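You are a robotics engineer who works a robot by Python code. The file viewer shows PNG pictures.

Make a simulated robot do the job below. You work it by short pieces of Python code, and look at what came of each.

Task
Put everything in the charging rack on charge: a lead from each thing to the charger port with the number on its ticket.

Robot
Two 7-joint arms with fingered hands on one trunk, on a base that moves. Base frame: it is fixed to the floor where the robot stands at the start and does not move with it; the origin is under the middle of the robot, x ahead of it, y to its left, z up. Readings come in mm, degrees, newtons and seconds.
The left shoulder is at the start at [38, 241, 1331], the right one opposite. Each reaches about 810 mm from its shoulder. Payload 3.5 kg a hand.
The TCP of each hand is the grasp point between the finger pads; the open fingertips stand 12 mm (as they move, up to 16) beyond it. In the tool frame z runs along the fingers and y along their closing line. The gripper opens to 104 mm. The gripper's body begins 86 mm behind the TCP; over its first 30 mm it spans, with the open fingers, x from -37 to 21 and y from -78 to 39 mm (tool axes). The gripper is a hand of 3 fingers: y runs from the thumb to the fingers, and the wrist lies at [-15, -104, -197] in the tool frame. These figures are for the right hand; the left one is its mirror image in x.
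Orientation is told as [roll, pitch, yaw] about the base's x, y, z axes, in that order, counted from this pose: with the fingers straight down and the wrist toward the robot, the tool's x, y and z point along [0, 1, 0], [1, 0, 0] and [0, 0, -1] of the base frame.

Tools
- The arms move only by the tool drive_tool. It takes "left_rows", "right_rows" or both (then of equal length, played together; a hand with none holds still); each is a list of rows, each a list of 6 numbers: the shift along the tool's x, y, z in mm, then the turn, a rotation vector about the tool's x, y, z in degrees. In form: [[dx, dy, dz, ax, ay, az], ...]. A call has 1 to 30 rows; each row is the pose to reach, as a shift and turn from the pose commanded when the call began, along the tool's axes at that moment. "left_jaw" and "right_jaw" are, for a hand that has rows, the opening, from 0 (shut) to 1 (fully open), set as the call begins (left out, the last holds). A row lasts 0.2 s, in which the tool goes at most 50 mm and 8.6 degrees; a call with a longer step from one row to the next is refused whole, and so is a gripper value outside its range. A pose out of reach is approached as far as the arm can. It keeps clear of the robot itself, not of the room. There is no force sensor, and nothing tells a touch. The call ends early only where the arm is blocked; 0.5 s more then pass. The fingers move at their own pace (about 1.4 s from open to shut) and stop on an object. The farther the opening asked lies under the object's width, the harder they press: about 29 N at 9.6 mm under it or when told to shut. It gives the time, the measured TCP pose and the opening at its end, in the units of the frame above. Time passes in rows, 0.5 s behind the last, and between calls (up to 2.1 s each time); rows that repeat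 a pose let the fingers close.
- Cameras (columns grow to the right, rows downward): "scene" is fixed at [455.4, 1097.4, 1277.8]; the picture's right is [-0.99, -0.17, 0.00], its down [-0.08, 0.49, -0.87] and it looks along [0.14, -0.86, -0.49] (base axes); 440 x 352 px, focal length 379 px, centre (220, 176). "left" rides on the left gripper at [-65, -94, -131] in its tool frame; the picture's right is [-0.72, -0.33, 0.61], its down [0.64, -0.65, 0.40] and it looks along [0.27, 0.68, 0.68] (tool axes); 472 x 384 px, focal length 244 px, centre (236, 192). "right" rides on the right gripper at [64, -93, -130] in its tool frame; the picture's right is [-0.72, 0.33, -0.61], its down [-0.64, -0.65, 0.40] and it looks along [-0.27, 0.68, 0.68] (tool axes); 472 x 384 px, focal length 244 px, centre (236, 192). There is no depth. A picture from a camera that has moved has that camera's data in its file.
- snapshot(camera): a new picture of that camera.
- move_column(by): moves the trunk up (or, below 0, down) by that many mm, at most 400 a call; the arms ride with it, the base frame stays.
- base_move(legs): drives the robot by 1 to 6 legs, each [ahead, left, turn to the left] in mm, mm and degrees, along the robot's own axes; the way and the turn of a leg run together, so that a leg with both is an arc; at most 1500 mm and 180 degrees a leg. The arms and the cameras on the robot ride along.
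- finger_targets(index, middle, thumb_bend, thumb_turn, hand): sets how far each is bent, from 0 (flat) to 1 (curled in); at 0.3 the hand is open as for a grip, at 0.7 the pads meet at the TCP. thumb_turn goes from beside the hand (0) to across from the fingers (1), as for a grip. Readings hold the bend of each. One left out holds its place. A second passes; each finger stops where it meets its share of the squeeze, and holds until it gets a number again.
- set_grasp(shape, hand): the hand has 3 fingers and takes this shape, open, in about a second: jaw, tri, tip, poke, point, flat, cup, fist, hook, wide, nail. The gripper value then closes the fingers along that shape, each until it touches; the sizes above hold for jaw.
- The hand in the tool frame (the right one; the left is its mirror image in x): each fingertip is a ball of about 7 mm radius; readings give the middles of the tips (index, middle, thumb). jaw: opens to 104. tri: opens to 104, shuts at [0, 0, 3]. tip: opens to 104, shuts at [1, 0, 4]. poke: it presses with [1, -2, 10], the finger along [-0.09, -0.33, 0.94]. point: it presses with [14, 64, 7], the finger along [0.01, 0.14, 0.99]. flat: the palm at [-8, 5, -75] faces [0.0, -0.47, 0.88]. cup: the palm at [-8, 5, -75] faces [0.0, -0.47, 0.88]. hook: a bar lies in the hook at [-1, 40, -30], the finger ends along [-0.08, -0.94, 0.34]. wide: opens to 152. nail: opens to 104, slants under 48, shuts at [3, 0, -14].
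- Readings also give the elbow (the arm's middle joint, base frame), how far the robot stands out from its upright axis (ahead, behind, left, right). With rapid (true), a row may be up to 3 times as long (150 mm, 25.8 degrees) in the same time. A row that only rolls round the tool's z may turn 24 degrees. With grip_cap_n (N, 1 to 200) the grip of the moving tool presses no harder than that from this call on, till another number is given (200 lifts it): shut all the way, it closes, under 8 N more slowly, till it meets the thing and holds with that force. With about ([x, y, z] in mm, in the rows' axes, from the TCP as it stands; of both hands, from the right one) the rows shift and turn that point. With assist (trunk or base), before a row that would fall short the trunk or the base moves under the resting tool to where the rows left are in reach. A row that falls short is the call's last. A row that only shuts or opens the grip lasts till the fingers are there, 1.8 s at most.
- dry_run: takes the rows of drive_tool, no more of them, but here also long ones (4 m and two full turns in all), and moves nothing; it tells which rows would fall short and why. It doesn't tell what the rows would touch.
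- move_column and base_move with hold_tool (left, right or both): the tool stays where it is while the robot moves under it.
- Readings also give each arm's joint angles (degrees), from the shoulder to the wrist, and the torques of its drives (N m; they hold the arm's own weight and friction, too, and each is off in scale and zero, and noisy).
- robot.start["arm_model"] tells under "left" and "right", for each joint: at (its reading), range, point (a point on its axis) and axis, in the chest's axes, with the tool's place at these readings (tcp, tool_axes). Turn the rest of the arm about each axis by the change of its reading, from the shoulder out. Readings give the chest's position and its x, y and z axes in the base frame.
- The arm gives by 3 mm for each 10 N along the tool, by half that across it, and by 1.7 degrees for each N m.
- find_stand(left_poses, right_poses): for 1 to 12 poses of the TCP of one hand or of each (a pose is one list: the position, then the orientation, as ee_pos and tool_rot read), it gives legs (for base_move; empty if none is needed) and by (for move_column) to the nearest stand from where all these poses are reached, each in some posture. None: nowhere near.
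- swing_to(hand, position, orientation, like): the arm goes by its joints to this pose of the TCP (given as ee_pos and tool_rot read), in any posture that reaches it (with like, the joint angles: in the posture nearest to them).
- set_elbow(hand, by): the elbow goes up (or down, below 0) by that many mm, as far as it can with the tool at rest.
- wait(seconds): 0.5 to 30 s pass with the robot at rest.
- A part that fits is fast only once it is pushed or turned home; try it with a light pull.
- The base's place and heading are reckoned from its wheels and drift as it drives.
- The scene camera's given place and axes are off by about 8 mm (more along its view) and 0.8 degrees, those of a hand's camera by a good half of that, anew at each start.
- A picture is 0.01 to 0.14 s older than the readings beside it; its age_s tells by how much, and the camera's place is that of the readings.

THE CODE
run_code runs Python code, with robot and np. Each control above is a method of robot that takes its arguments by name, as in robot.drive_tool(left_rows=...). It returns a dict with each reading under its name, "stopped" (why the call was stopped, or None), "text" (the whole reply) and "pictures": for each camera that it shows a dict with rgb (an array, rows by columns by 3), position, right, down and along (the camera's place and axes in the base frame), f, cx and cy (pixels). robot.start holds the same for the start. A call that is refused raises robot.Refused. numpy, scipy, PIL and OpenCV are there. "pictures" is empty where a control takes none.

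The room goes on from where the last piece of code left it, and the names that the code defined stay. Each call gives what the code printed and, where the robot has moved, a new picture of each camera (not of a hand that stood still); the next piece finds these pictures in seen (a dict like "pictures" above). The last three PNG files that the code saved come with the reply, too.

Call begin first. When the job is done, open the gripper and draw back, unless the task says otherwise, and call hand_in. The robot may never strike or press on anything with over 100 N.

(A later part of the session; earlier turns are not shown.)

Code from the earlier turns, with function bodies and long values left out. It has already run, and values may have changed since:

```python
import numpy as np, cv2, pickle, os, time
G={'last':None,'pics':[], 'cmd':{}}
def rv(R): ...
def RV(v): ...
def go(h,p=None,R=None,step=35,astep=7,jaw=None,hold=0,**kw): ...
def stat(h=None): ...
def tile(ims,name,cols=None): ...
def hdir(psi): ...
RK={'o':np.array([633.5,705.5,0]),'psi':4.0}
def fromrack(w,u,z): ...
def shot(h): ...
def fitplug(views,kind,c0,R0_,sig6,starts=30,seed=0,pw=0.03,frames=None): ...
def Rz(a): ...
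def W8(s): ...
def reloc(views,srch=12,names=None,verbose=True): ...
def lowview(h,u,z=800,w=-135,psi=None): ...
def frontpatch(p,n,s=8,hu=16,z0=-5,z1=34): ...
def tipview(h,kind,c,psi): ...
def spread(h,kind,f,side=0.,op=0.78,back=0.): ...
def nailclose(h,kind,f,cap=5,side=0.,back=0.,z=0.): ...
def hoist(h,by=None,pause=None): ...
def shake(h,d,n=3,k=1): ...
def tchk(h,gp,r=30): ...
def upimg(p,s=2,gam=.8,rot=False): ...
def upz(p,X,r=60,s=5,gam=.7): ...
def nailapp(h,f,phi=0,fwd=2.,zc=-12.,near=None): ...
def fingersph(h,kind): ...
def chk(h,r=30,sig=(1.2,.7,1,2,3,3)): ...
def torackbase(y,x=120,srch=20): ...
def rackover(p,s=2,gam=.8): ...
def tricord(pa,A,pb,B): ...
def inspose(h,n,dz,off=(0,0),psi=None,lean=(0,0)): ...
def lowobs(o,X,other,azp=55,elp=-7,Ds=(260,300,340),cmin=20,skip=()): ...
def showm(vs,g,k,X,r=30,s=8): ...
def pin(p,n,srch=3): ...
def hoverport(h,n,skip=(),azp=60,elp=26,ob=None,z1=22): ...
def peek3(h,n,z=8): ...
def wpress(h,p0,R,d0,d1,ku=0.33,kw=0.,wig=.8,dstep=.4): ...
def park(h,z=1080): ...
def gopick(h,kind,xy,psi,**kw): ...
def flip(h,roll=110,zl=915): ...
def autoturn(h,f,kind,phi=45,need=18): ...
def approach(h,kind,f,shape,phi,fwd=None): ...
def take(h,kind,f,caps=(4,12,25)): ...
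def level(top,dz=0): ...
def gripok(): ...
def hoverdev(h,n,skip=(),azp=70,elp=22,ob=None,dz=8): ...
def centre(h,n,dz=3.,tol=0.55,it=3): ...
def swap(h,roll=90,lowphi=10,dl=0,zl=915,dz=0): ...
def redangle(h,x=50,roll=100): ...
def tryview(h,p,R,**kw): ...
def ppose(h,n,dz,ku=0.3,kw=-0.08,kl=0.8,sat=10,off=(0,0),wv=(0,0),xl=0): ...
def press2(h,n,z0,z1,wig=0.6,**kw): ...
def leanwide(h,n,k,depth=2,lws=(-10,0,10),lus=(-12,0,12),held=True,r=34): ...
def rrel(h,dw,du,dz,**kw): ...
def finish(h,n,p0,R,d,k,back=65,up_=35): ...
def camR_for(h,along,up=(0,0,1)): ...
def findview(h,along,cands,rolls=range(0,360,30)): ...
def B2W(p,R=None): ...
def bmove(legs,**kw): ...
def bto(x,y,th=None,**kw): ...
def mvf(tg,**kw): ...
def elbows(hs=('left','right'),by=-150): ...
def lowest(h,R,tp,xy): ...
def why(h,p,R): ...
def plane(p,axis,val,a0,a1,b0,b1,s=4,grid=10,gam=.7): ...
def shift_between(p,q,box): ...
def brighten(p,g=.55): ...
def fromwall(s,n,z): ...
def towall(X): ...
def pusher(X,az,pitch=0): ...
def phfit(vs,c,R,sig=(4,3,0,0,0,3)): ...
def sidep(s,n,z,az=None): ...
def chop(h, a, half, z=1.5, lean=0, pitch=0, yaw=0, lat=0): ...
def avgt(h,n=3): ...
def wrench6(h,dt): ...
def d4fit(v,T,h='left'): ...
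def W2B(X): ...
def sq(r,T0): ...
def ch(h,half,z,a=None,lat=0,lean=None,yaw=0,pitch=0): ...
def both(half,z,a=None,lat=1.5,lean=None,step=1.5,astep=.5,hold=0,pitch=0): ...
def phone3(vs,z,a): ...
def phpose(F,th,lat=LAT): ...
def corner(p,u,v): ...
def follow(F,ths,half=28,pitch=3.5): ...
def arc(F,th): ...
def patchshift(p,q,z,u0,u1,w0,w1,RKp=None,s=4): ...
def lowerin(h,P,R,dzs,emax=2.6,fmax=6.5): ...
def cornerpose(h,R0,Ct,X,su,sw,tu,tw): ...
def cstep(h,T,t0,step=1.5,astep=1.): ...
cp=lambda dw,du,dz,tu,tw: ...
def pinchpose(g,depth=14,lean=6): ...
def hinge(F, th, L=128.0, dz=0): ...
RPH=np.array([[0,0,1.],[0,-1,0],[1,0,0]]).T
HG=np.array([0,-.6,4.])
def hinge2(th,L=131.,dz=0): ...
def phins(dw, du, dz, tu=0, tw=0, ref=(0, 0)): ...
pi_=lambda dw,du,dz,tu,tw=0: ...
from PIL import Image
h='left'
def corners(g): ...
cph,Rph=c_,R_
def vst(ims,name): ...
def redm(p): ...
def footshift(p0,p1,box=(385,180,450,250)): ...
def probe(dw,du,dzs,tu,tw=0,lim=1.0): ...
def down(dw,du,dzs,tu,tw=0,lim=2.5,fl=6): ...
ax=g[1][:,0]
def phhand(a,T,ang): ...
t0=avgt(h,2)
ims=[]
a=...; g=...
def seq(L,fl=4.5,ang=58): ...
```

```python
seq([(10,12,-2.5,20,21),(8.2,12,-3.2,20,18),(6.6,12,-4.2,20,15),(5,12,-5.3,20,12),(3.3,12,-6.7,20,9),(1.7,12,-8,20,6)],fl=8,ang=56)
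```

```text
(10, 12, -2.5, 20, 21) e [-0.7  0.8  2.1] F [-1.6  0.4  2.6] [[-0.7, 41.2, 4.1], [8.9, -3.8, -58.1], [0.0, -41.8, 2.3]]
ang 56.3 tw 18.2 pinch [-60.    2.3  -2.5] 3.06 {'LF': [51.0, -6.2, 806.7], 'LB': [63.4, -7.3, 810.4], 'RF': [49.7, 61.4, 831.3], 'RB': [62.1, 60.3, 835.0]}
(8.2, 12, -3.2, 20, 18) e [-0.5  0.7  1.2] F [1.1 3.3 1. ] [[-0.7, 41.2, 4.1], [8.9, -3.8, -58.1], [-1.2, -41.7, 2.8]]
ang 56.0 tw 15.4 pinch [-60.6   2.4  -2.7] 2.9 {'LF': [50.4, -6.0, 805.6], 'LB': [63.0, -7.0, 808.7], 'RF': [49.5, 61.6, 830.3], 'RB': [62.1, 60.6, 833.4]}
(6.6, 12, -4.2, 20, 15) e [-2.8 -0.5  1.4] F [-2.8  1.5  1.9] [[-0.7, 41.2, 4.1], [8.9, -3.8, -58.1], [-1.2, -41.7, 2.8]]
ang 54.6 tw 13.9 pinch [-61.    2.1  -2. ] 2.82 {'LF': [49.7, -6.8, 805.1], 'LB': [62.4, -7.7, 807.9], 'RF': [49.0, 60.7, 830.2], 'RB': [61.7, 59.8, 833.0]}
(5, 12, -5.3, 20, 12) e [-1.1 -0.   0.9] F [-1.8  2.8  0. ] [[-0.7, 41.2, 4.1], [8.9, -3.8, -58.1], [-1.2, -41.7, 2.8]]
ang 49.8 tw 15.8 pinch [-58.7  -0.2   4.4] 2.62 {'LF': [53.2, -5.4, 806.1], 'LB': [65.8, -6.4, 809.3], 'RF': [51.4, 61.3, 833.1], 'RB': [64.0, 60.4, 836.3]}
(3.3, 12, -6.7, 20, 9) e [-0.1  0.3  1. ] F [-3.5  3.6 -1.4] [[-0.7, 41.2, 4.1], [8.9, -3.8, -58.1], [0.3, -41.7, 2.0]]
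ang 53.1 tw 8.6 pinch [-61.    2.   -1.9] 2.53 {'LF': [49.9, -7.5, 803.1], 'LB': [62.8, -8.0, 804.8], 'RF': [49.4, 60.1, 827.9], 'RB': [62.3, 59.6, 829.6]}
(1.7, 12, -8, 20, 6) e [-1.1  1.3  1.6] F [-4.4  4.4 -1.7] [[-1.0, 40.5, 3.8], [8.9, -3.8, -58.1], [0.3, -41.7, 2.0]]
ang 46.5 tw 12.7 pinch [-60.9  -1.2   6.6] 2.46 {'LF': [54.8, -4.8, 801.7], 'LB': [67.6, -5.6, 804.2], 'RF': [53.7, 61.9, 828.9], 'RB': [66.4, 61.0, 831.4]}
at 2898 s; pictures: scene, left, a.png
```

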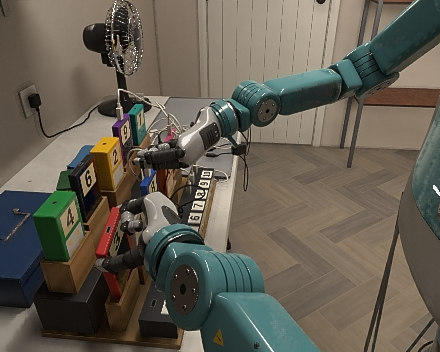

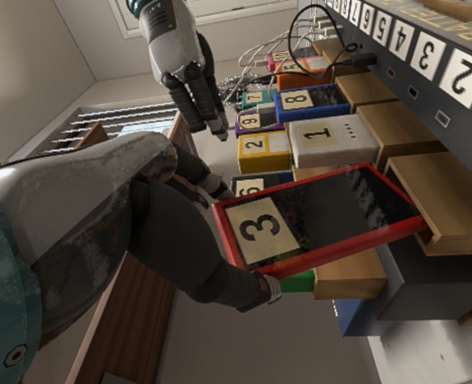

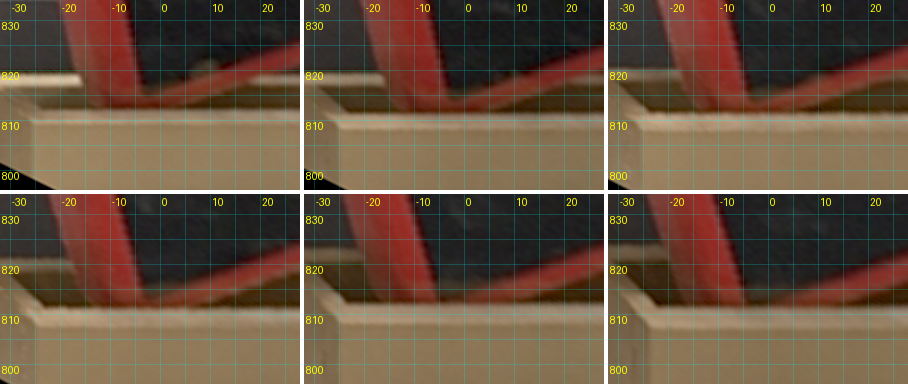

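```python
def seq(L,fl=4.5,ang=52.5):
    ims=[]
    for P in L:
        print(P,end=' ');e,F=cstep(h,pi_(*P),t0);a=shot(h)
        ims.append(plane(a,'w',47.3,-34,62,796,840,4,5,.6))
        if F>fl:break
    g,c_,R_=phhand(a,a['T'],ang)
    tile(ims,'a.png',2)
seq([(0.2,12,-8.5,20,3),(-1,11,-8.5,19,0),(-1,7,-8.5,16,0),(-1,3,-8.5,13,0),(-1,0,-8.5,11,0),(-1,-2,-8.5,10,0)],fl=8)
```

```text
(0.2, 12, -8.5, 20, 3) e [-0.8  0.2  1.3] F [-6.5  3.4 -1.6] [[-1.0, 40.5, 3.8], [8.9, -3.8, -58.1], [0.3, -41.7, 2.0]]
(-1, 11, -8.5, 19, 0) e [-0.5  0.6  1.1] F [-6.9  3.7 -2.4] [[-1.0, 40.5, 3.8], [8.9, -3.8, -58.1], [0.3, -41.7, 2.0]]
(-1, 7, -8.5, 16, 0) e [-1.3  0.2  1.2] F [-7.7  2.8 -2.5] [[-1.0, 40.5, 3.8], [8.9, -3.8, -58.1], [-1.2, -41.7, 2.9]]
(-1, 3, -8.5, 13, 0) e [-0.7  0.1  0.6] F [-8.6  1.  -1.8] [[-1.0, 40.5, 3.8], [8.9, -3.8, -58.1], [-1.2, -41.7, 2.9]]
(-1, 0, -8.5, 11, 0) e [-0.5  0.6  2.8] F [-9.   0.3  0.6] [[-0.1, 41.1, 3.8], [8.9, -3.8, -58.1], [-1.2, -41.7, 2.9]]
(-1, -2, -8.5, 10, 0) e [-0.8  0.8  3.1] F [-10.    0.2   1.3] [[-0.1, 41.1, 3.8], [8.9, -3.8, -58.1], [-1.2, -41.7, 2.9]]
ang 50.7 tw 1.7 pinch [-60.1   1.4  -0.4] 2.45 {'LF': [49.1, -17.4, 802.8], 'LB': [62.1, -17.4, 803.2], 'RF': [48.5, 53.0, 817.8], 'RB': [61.5, 53.0, 818.2]}
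at 2904 s; pictures: scene, left, a.png
```

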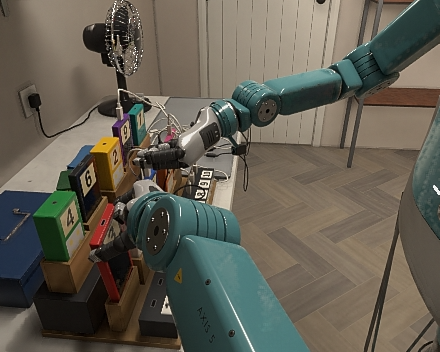

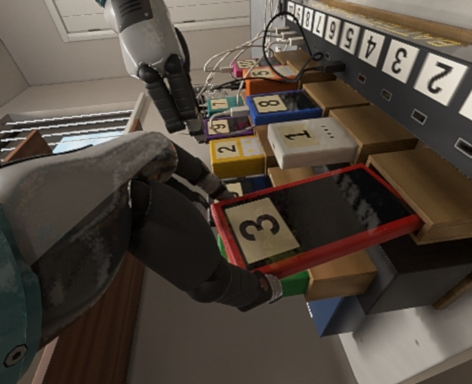

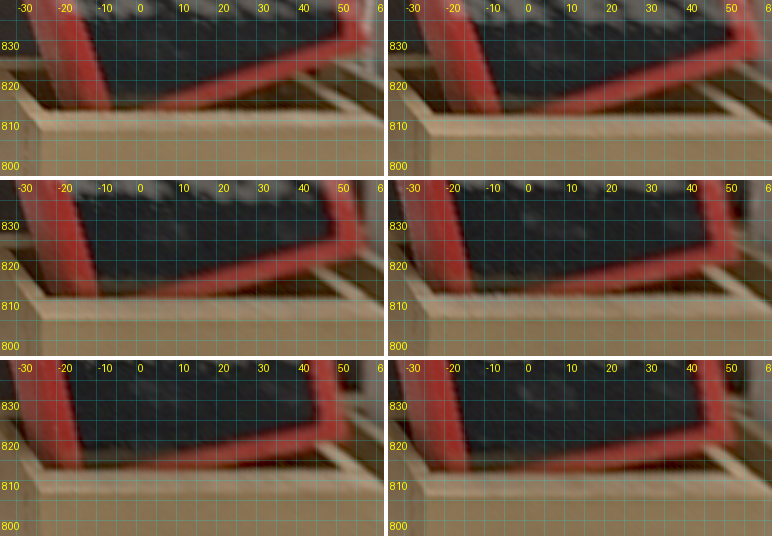

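```python
t0=avgt(h,2)
seq([(-1,-3.5,-8.5,8,0),(-1,-4.5,-8.5,6,0),(-1,-5,-8.5,4,0),(-1,-5,-9,2,0),(-1,-5,-10,0,0),(-1,-4.5,-13,-1,0)],fl=5)
```

```text
(-1, -3.5, -8.5, 8, 0) e [-1.5  0.6  2.9] F [-1.6 -1.6  2.6] [[0.5, 41.1, 3.8], [8.9, -3.8, -58.1], [-0.2, -42.3, 3.3]]
(-1, -4.5, -8.5, 6, 0) e [-1.4  0.9  3.4] F [-0.7 -0.5  4.6] [[0.5, 41.1, 3.8], [8.9, -3.8, -58.1], [0.2, -40.5, 3.6]]
(-1, -5, -8.5, 4, 0) e [-0.7  1.9  4.6] F [-0.1  0.5  5. ] [[2.0, 41.6, 4.1], [8.9, -3.8, -58.1], [0.2, -40.5, 3.6]]
ang 52.8 tw -0.4 pinch [-58.9   3.3  -4.6] 2.65 {'LF': [50.8, -19.4, 806.2], 'LB': [63.8, -18.5, 806.2], 'RF': [45.8, 52.0, 813.6], 'RB': [58.7, 52.9, 813.6]}
at 2908 s; pictures: scene, left, a.png
```

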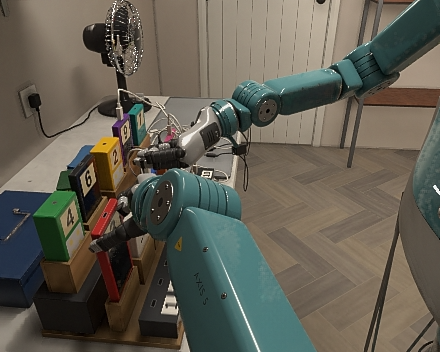

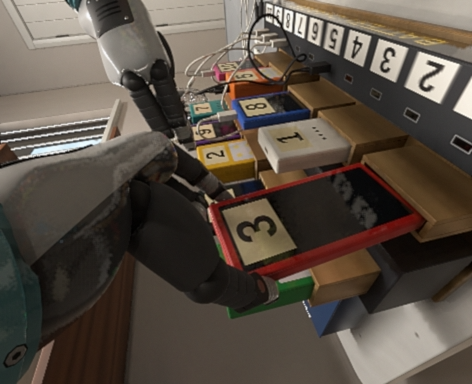

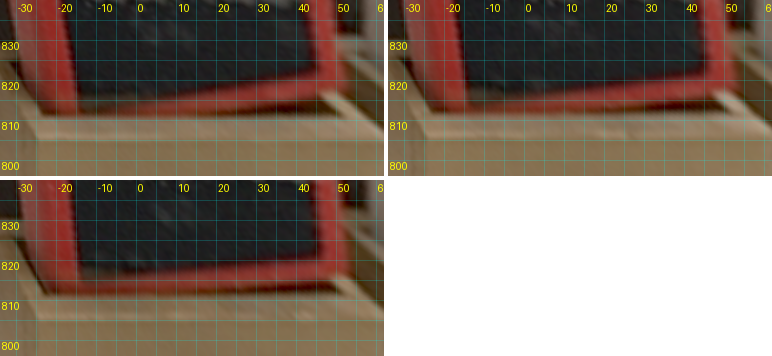

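```python
a=shot(h);b=shot('right')
vst([plane(a,'z',812,-35,65,35,80,8,5,.6),plane(b,'z',812,-35,65,35,80,8,5,.6)],'a.png')
g=fitplug([a,b],'PH',G['meas'][h][0]+G['meas'][h][1]@cph,G['meas'][h][1]@Rph,(3,2,2,2,3,2),24,pw=0.01);print(corners(g),g[2])
Image.fromarray(b['rgb'][20:170,90:310]).resize((880,600),Image.LANCZOS).save('b.png')
```

```text
{'LF': array([ 50.1, -20.2, 806.8]), 'LB': array([ 63. , -19.3, 807. ]), 'RF': array([ 45. ,  51.2, 814.6]), 'RB': array([ 57.9,  52.1, 814.9])} 2.62
at 2908 s; pictures: a.png, b.png
```

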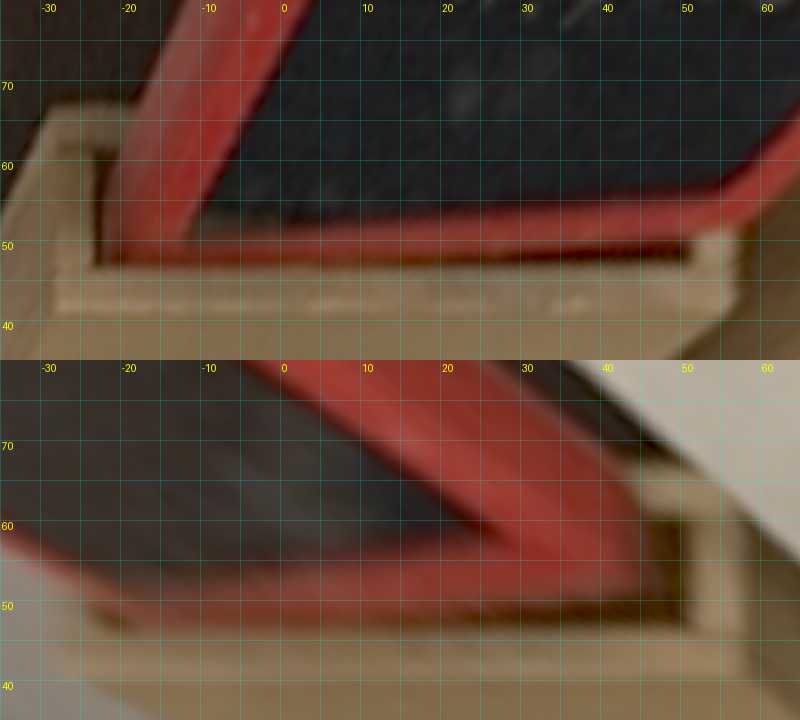

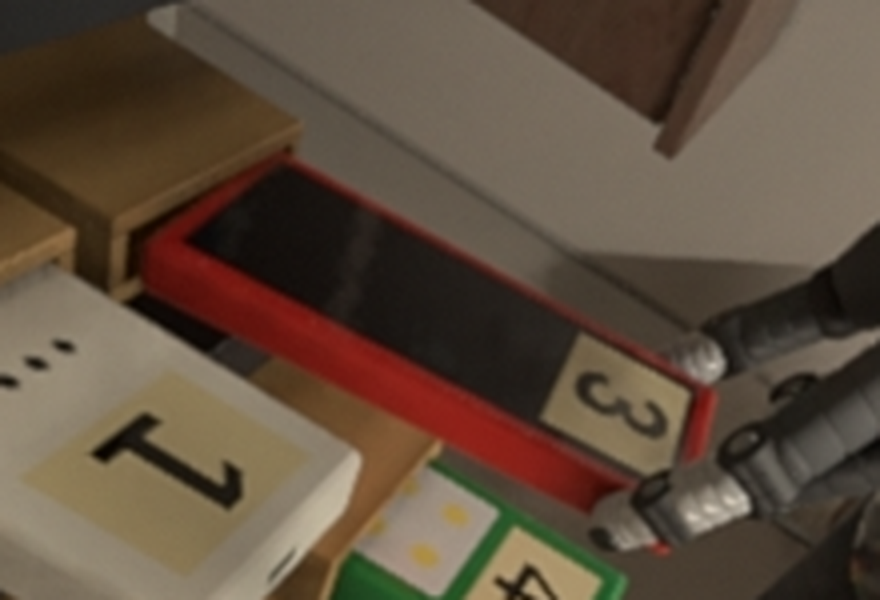

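```python
def pi_(dw,du,dz,tu,tw=0,yw=0):
    p,R=phins(dw,du,dz,tu,tw,ref=(-36,-6.5));X=fromrack(47.3+dw,-21.7+du,812+dz);Q=Rz(yw)
    return X+Q@(p-X),Q@R
def two():
    a=shot(h);b=shot('right')
    g=fitplug([a,b],'PH',G['meas'][h][0]+G['meas'][h][1]@(HG+60*(RV([0,-52,0])@RPH)[:,0]),G['meas'][h][1]@RV([0,-52,0])@RPH,(1,1,2,2,4,2),24,pw=0.01);print({k:v.tolist() for k,v in corners(g).items()},g[2])
    vst([plane(a,'z',812,-35,65,35,80,8,5,.6),plane(b,'z',812,-35,65,35,80,8,5,.6)],'b.png');return g
seq([(-1,-4,-7.5,8,0,0.5),(-1,-3,-7,11,0,1.5),(-1,-3.5,-7.5,9,0,2),(-1,-4,-8,7,0,2)],fl=8)
g=two()
```

```text
(-1, -4, -7.5, 8, 0, 0.5) e [-0.5  1.5  2.1] F [-2.5 -0.5  1.1] [[0.7, 40.5, 3.5], [8.9, -3.8, -58.1], [0.2, -40.5, 3.6]]
(-1, -3, -7, 11, 0, 1.5) e [-1.1  0.4  1. ] F [-0.7 -0.5 -1.7] [[0.4, 40.7, 3.9], [8.9, -3.8, -58.1], [-0.2, -41.6, 2.7]]
(-1, -3.5, -7.5, 9, 0, 2) e [0.  0.9 1.5] F [-2.8 -1.9 -0.2] [[0.4, 40.7, 3.9], [8.9, -3.8, -58.1], [1.0, -40.2, 2.6]]
(-1, -4, -8, 7, 0, 2) e [ 0.1 -0.2  0.6] F [-3.3 -1.7 -0.5] [[0.4, 40.7, 3.9], [8.9, -3.8, -58.1], [1.0, -40.2, 2.6]]
ang 48.8 tw 3.5 pinch [-59.    1.9   0.4] 2.43 {'LF': [53.5, -21.1, 802.7], 'LB': [66.5, -21.6, 803.4], 'RF': [55.1, 50.0, 813.8], 'RB': [68.1, 49.6, 814.5]}
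{'LF': [49.7, -22.8, 802.7], 'LB': [62.7, -22.5, 803.1], 'RF': [48.1, 48.4, 813.4], 'RB': [61.1, 48.6, 813.7]} 2.43
at 2913 s; pictures: scene, left, a.png, b.png
```

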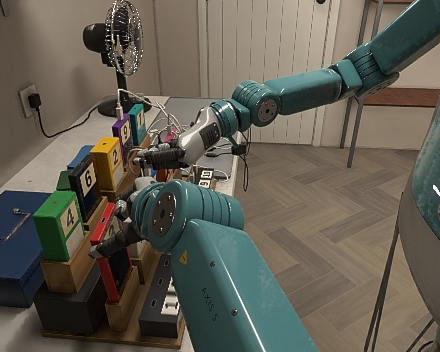

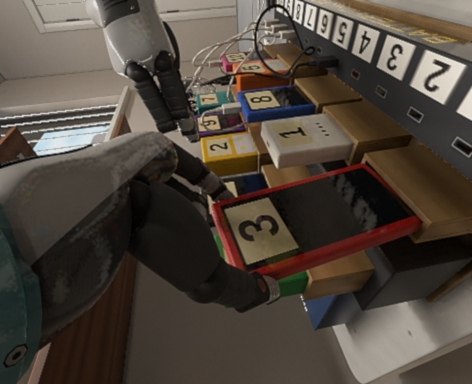

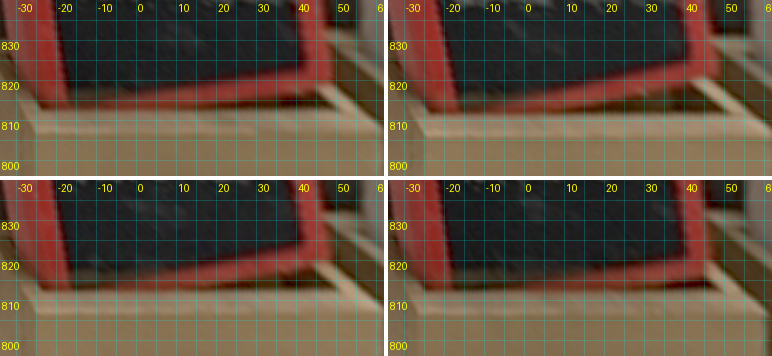

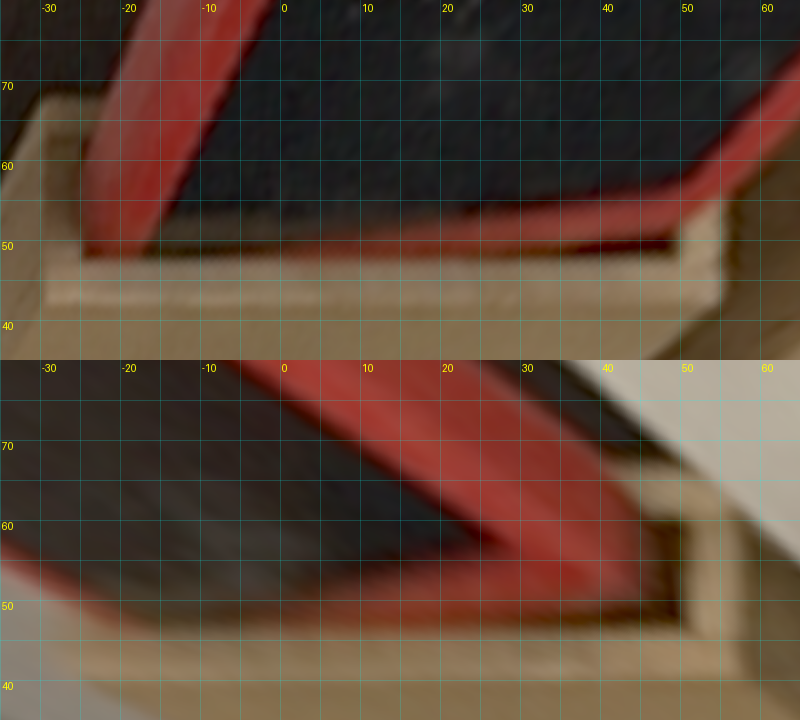

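```python
seq([(-1,-4,-8.5,5,0,2.3),(-1,-4,-9.5,3,0,2.3),(-1,-4,-11,1,0,2.3),(-1,-3.7,-14,-0.5,0,2.3),(-1,-3.5,-18,-1.5,0,2.3),(-1,-3.5,-24,-1.5,0,2.3)],fl=5)
g=two()
```

```text
(-1, -4, -8.5, 5, 0, 2.3) e [-0.7  0.2  1.2] F [-3.1 -2.  -0.5] [[0.4, 40.7, 3.9], [8.9, -3.8, -58.1], [0.0, -41.1, 2.9]]
(-1, -4, -9.5, 3, 0, 2.3) e [-0.3  0.5  1.6] F [-3.1 -2.  -0.2] [[0.4, 40.7, 3.9], [8.9, -3.8, -58.1], [0.0, -41.1, 2.9]]
(-1, -4, -11, 1, 0, 2.3) e [-0.5  0.1  0.4] F [-2. -1. -1.] [[0.4, 40.7, 3.9], [8.9, -3.8, -58.1], [0.0, -41.1, 2.9]]
(-1, -3.7, -14, -0.5, 0, 2.3) e [-0.9 -0.1  0.7] F [-4.2 -4.4  0.1] [[0.4, 40.7, 3.9], [8.9, -3.8, -58.1], [0.3, -41.8, 3.3]]
(-1, -3.5, -18, -1.5, 0, 2.3) e [-1.3 -0.   0.5] F [-5.6 -6.   0.4] [[0.4, 40.7, 3.9], [8.9, -3.8, -58.1], [0.3, -41.8, 3.3]]
(-1, -3.5, -24, -1.5, 0, 2.3) e [-0.8 -0.2  0.4] F [-3.4 -3.4 -0.1] [[0.4, 40.7, 3.9], [8.9, -3.8, -58.1], [0.0, -40.8, 3.7]]
ang 54.0 tw -1.8 pinch [-59.2   1.4  -0.4] 2.27 {'LF': [40.9, -25.2, 787.1], 'LB': [53.8, -25.9, 786.8], 'RF': [44.8, 46.6, 785.1], 'RB': [57.7, 45.9, 784.7]}
{'LF': [49.7, -23.1, 785.8], 'LB': [62.7, -22.9, 786.1], 'RF': [48.8, 48.9, 785.2], 'RB': [61.8, 49.1, 785.6]} 2.18
at 2920 s; pictures: scene, left, a.png, b.png
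```

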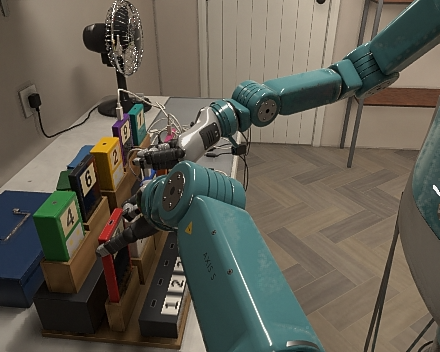

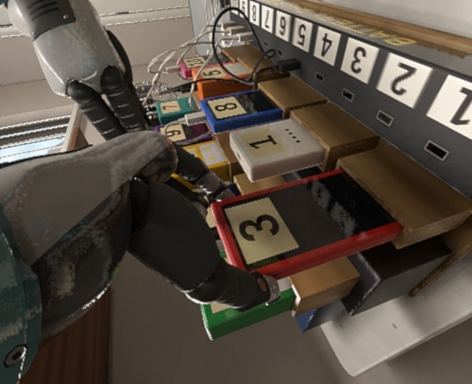

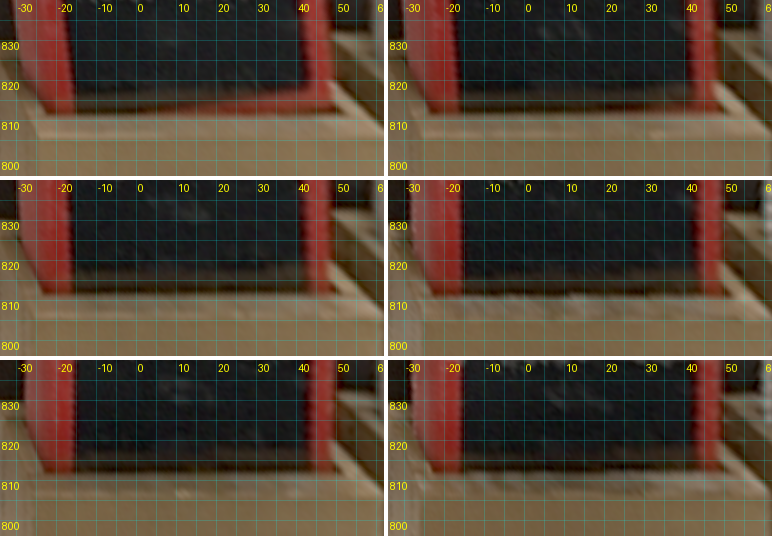

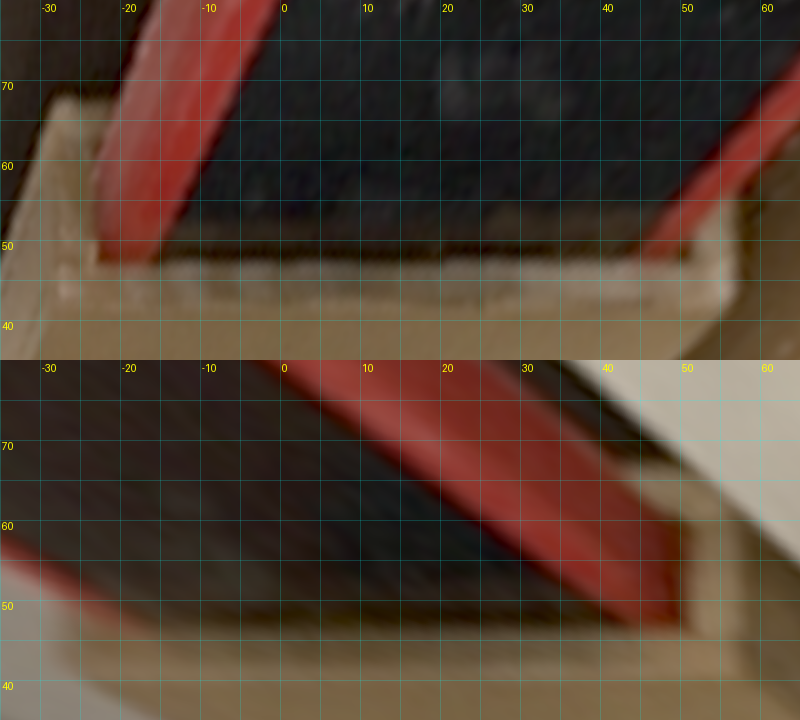

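```python
open('/workdir/notes.txt','a').write('\nphone d3 in its holder (t=2925) by lean trick.\n')
seq([(-1,-3,-32,-1.2,0,2),(-1,-3,-40,-1.2,0,2),(-1,-3,-47,-1.2,0,2),(-1,-3,-52,-1.2,0,2),(-1,-3,-55,-1.2,0,2),(-1,-3,-57,-1.2,0,2),(-1,-3,-59,-1.2,0,2),(-1,-3,-61,-1.2,0,2)],fl=4)
g=two()
```

```text
(-1, -3, -32, -1.2, 0, 2) e [-0.5  0.3  1.4] F [-1.9 -2.3 -1.8] [[0.4, 40.7, 3.9], [8.9, -3.8, -58.1], [-0.7, -41.4, 2.4]]
(-1, -3, -40, -1.2, 0, 2) e [0.2 0.6 1.1] F [-5.1 -6.2  0.9] [[0.4, 40.7, 3.9], [8.9, -3.8, -58.1], [-0.7, -41.4, 2.4]]
(-1, -3, -47, -1.2, 0, 2) e [-0.3 -0.6  0.7] F [-2.2 -2.4 -0.7] [[0.4, 40.7, 3.9], [8.9, -3.8, -58.1], [-0.7, -41.4, 2.4]]
(-1, -3, -52, -1.2, 0, 2) e [-0.3  0.2  0.1] F [-3.6 -5.   0.5] [[0.4, 40.7, 3.9], [8.9, -3.8, -58.1], [-0.7, -41.4, 2.4]]
(-1, -3, -55, -1.2, 0, 2) e [-0.9  0.4 -0.1] F [-2.4 -2.6 -0.1] [[0.4, 40.7, 3.9], [8.9, -3.8, -58.1], [-0.7, -41.4, 2.4]]
(-1, -3, -57, -1.2, 0, 2) e [0.2 0.1 1.3] F [-4.  -5.6  0.7] [[0.4, 40.7, 3.9], [8.9, -3.8, -58.1], [-0.7, -41.4, 2.4]]
(-1, -3, -59, -1.2, 0, 2) e [-0.4  1.   2.7] F [-4.1 -5.1  3.3] [[0.4, 40.7, 3.9], [8.9, -3.8, -58.1], [-0.7, -41.4, 2.4]]
(-1, -3, -61, -1.2, 0, 2) e [ 0.4 -0.4  2.8] F [-3.4 -3.6  5.3] [[0.4, 40.7, 3.9], [8.9, -3.8, -58.1], [0.3, -41.5, 3.1]]
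ang 51.7 tw 0.6 pinch [-59.5   1.5  -1.8] 2.0 {'LF': [49.8, -20.4, 750.5], 'LB': [62.8, -20.5, 750.7], 'RF': [50.5, 51.6, 751.8], 'RB': [63.5, 51.5, 751.9]}
{'LF': [49.3, -23.6, 751.5], 'LB': [62.3, -23.4, 751.6], 'RF': [48.4, 48.4, 751.3], 'RB': [61.4, 48.6, 751.4]} 1.89
at 2928 s; pictures: scene, left, a.png, b.png
```

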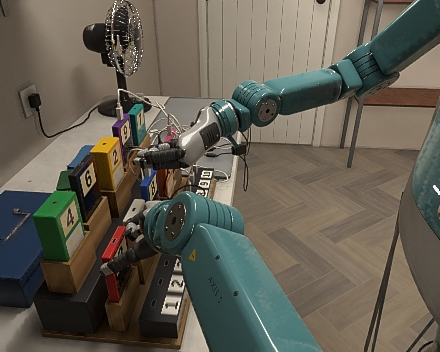

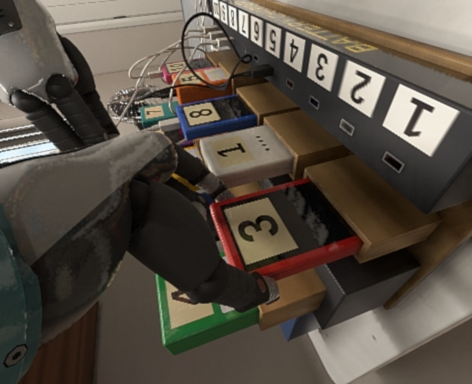

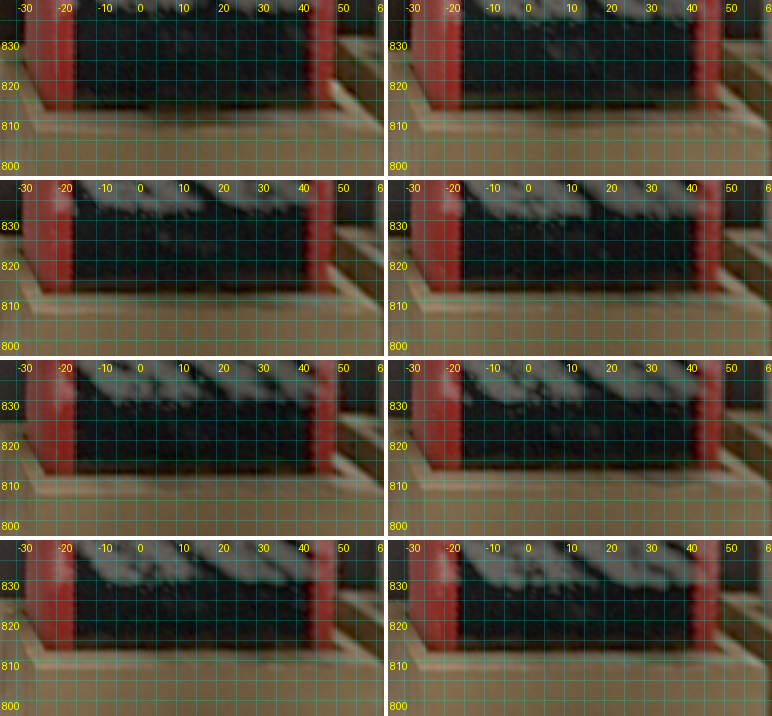

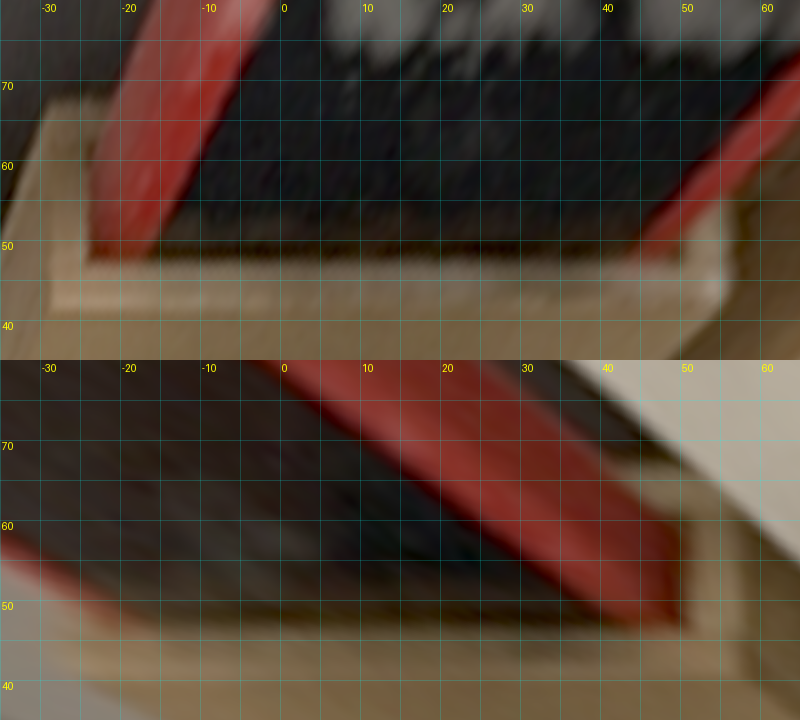

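```python
go(h,*pi_(-1,-3,-57.5,-1.2,0,2),step=1.5)
print(G['last']['left_opening'])
r=go(h,jaw=0.8,hold=4);print(r['left_opening'],r['left_fingertips'])
rrel(h,-15,0,25,step=4)
rrel(h,-40,0,50)
G['contact']['left']=False
rrel('right',-50,20,60)
stat()
a=shot('left');b=shot('right')
reloc([a,b],srch=20)
tile([rackover(a),rackover(b)],'a.png',2)
```

```text
66.6
83.1 [[-0.8, 48.6, 3.8], [9.1, -4.5, -47.3], [0.3, -50.2, 3.3]]
left [594.9 735.7 964. ] [ 52.2  -0.2 -80.6] open 83.1 err [-0.89 -1.07  1.2 ] [-0.05 -0.01  0.08] q [ 35.  30. -59. 118.   7. -54. -25.]
right [ 617.1  587.8 1033.1] [-75.    0.   99.3] open 6.9 err [-0.01  0.01 -0.  ] [-0.04  0.03  0.04] q [ 24.  45. -42. 120.  37. -22. -71.]
base [109.3, 689.6, 0.4] chest [137.6, 690.6, 1277.6] [0.997, 0.0062, -0.0776] out [523.0, 240.0, 439.0, 515.0] t 2935.1
reloc n 11 shift [ 0.55  1.02  0.03 -0.37] err med/max 0.2 0.41
reloc n 11 shift [ 0. -0. -0. -0.] err med/max 0.21 0.4
at 2935 s; pictures: scene, right, left, a.png
```

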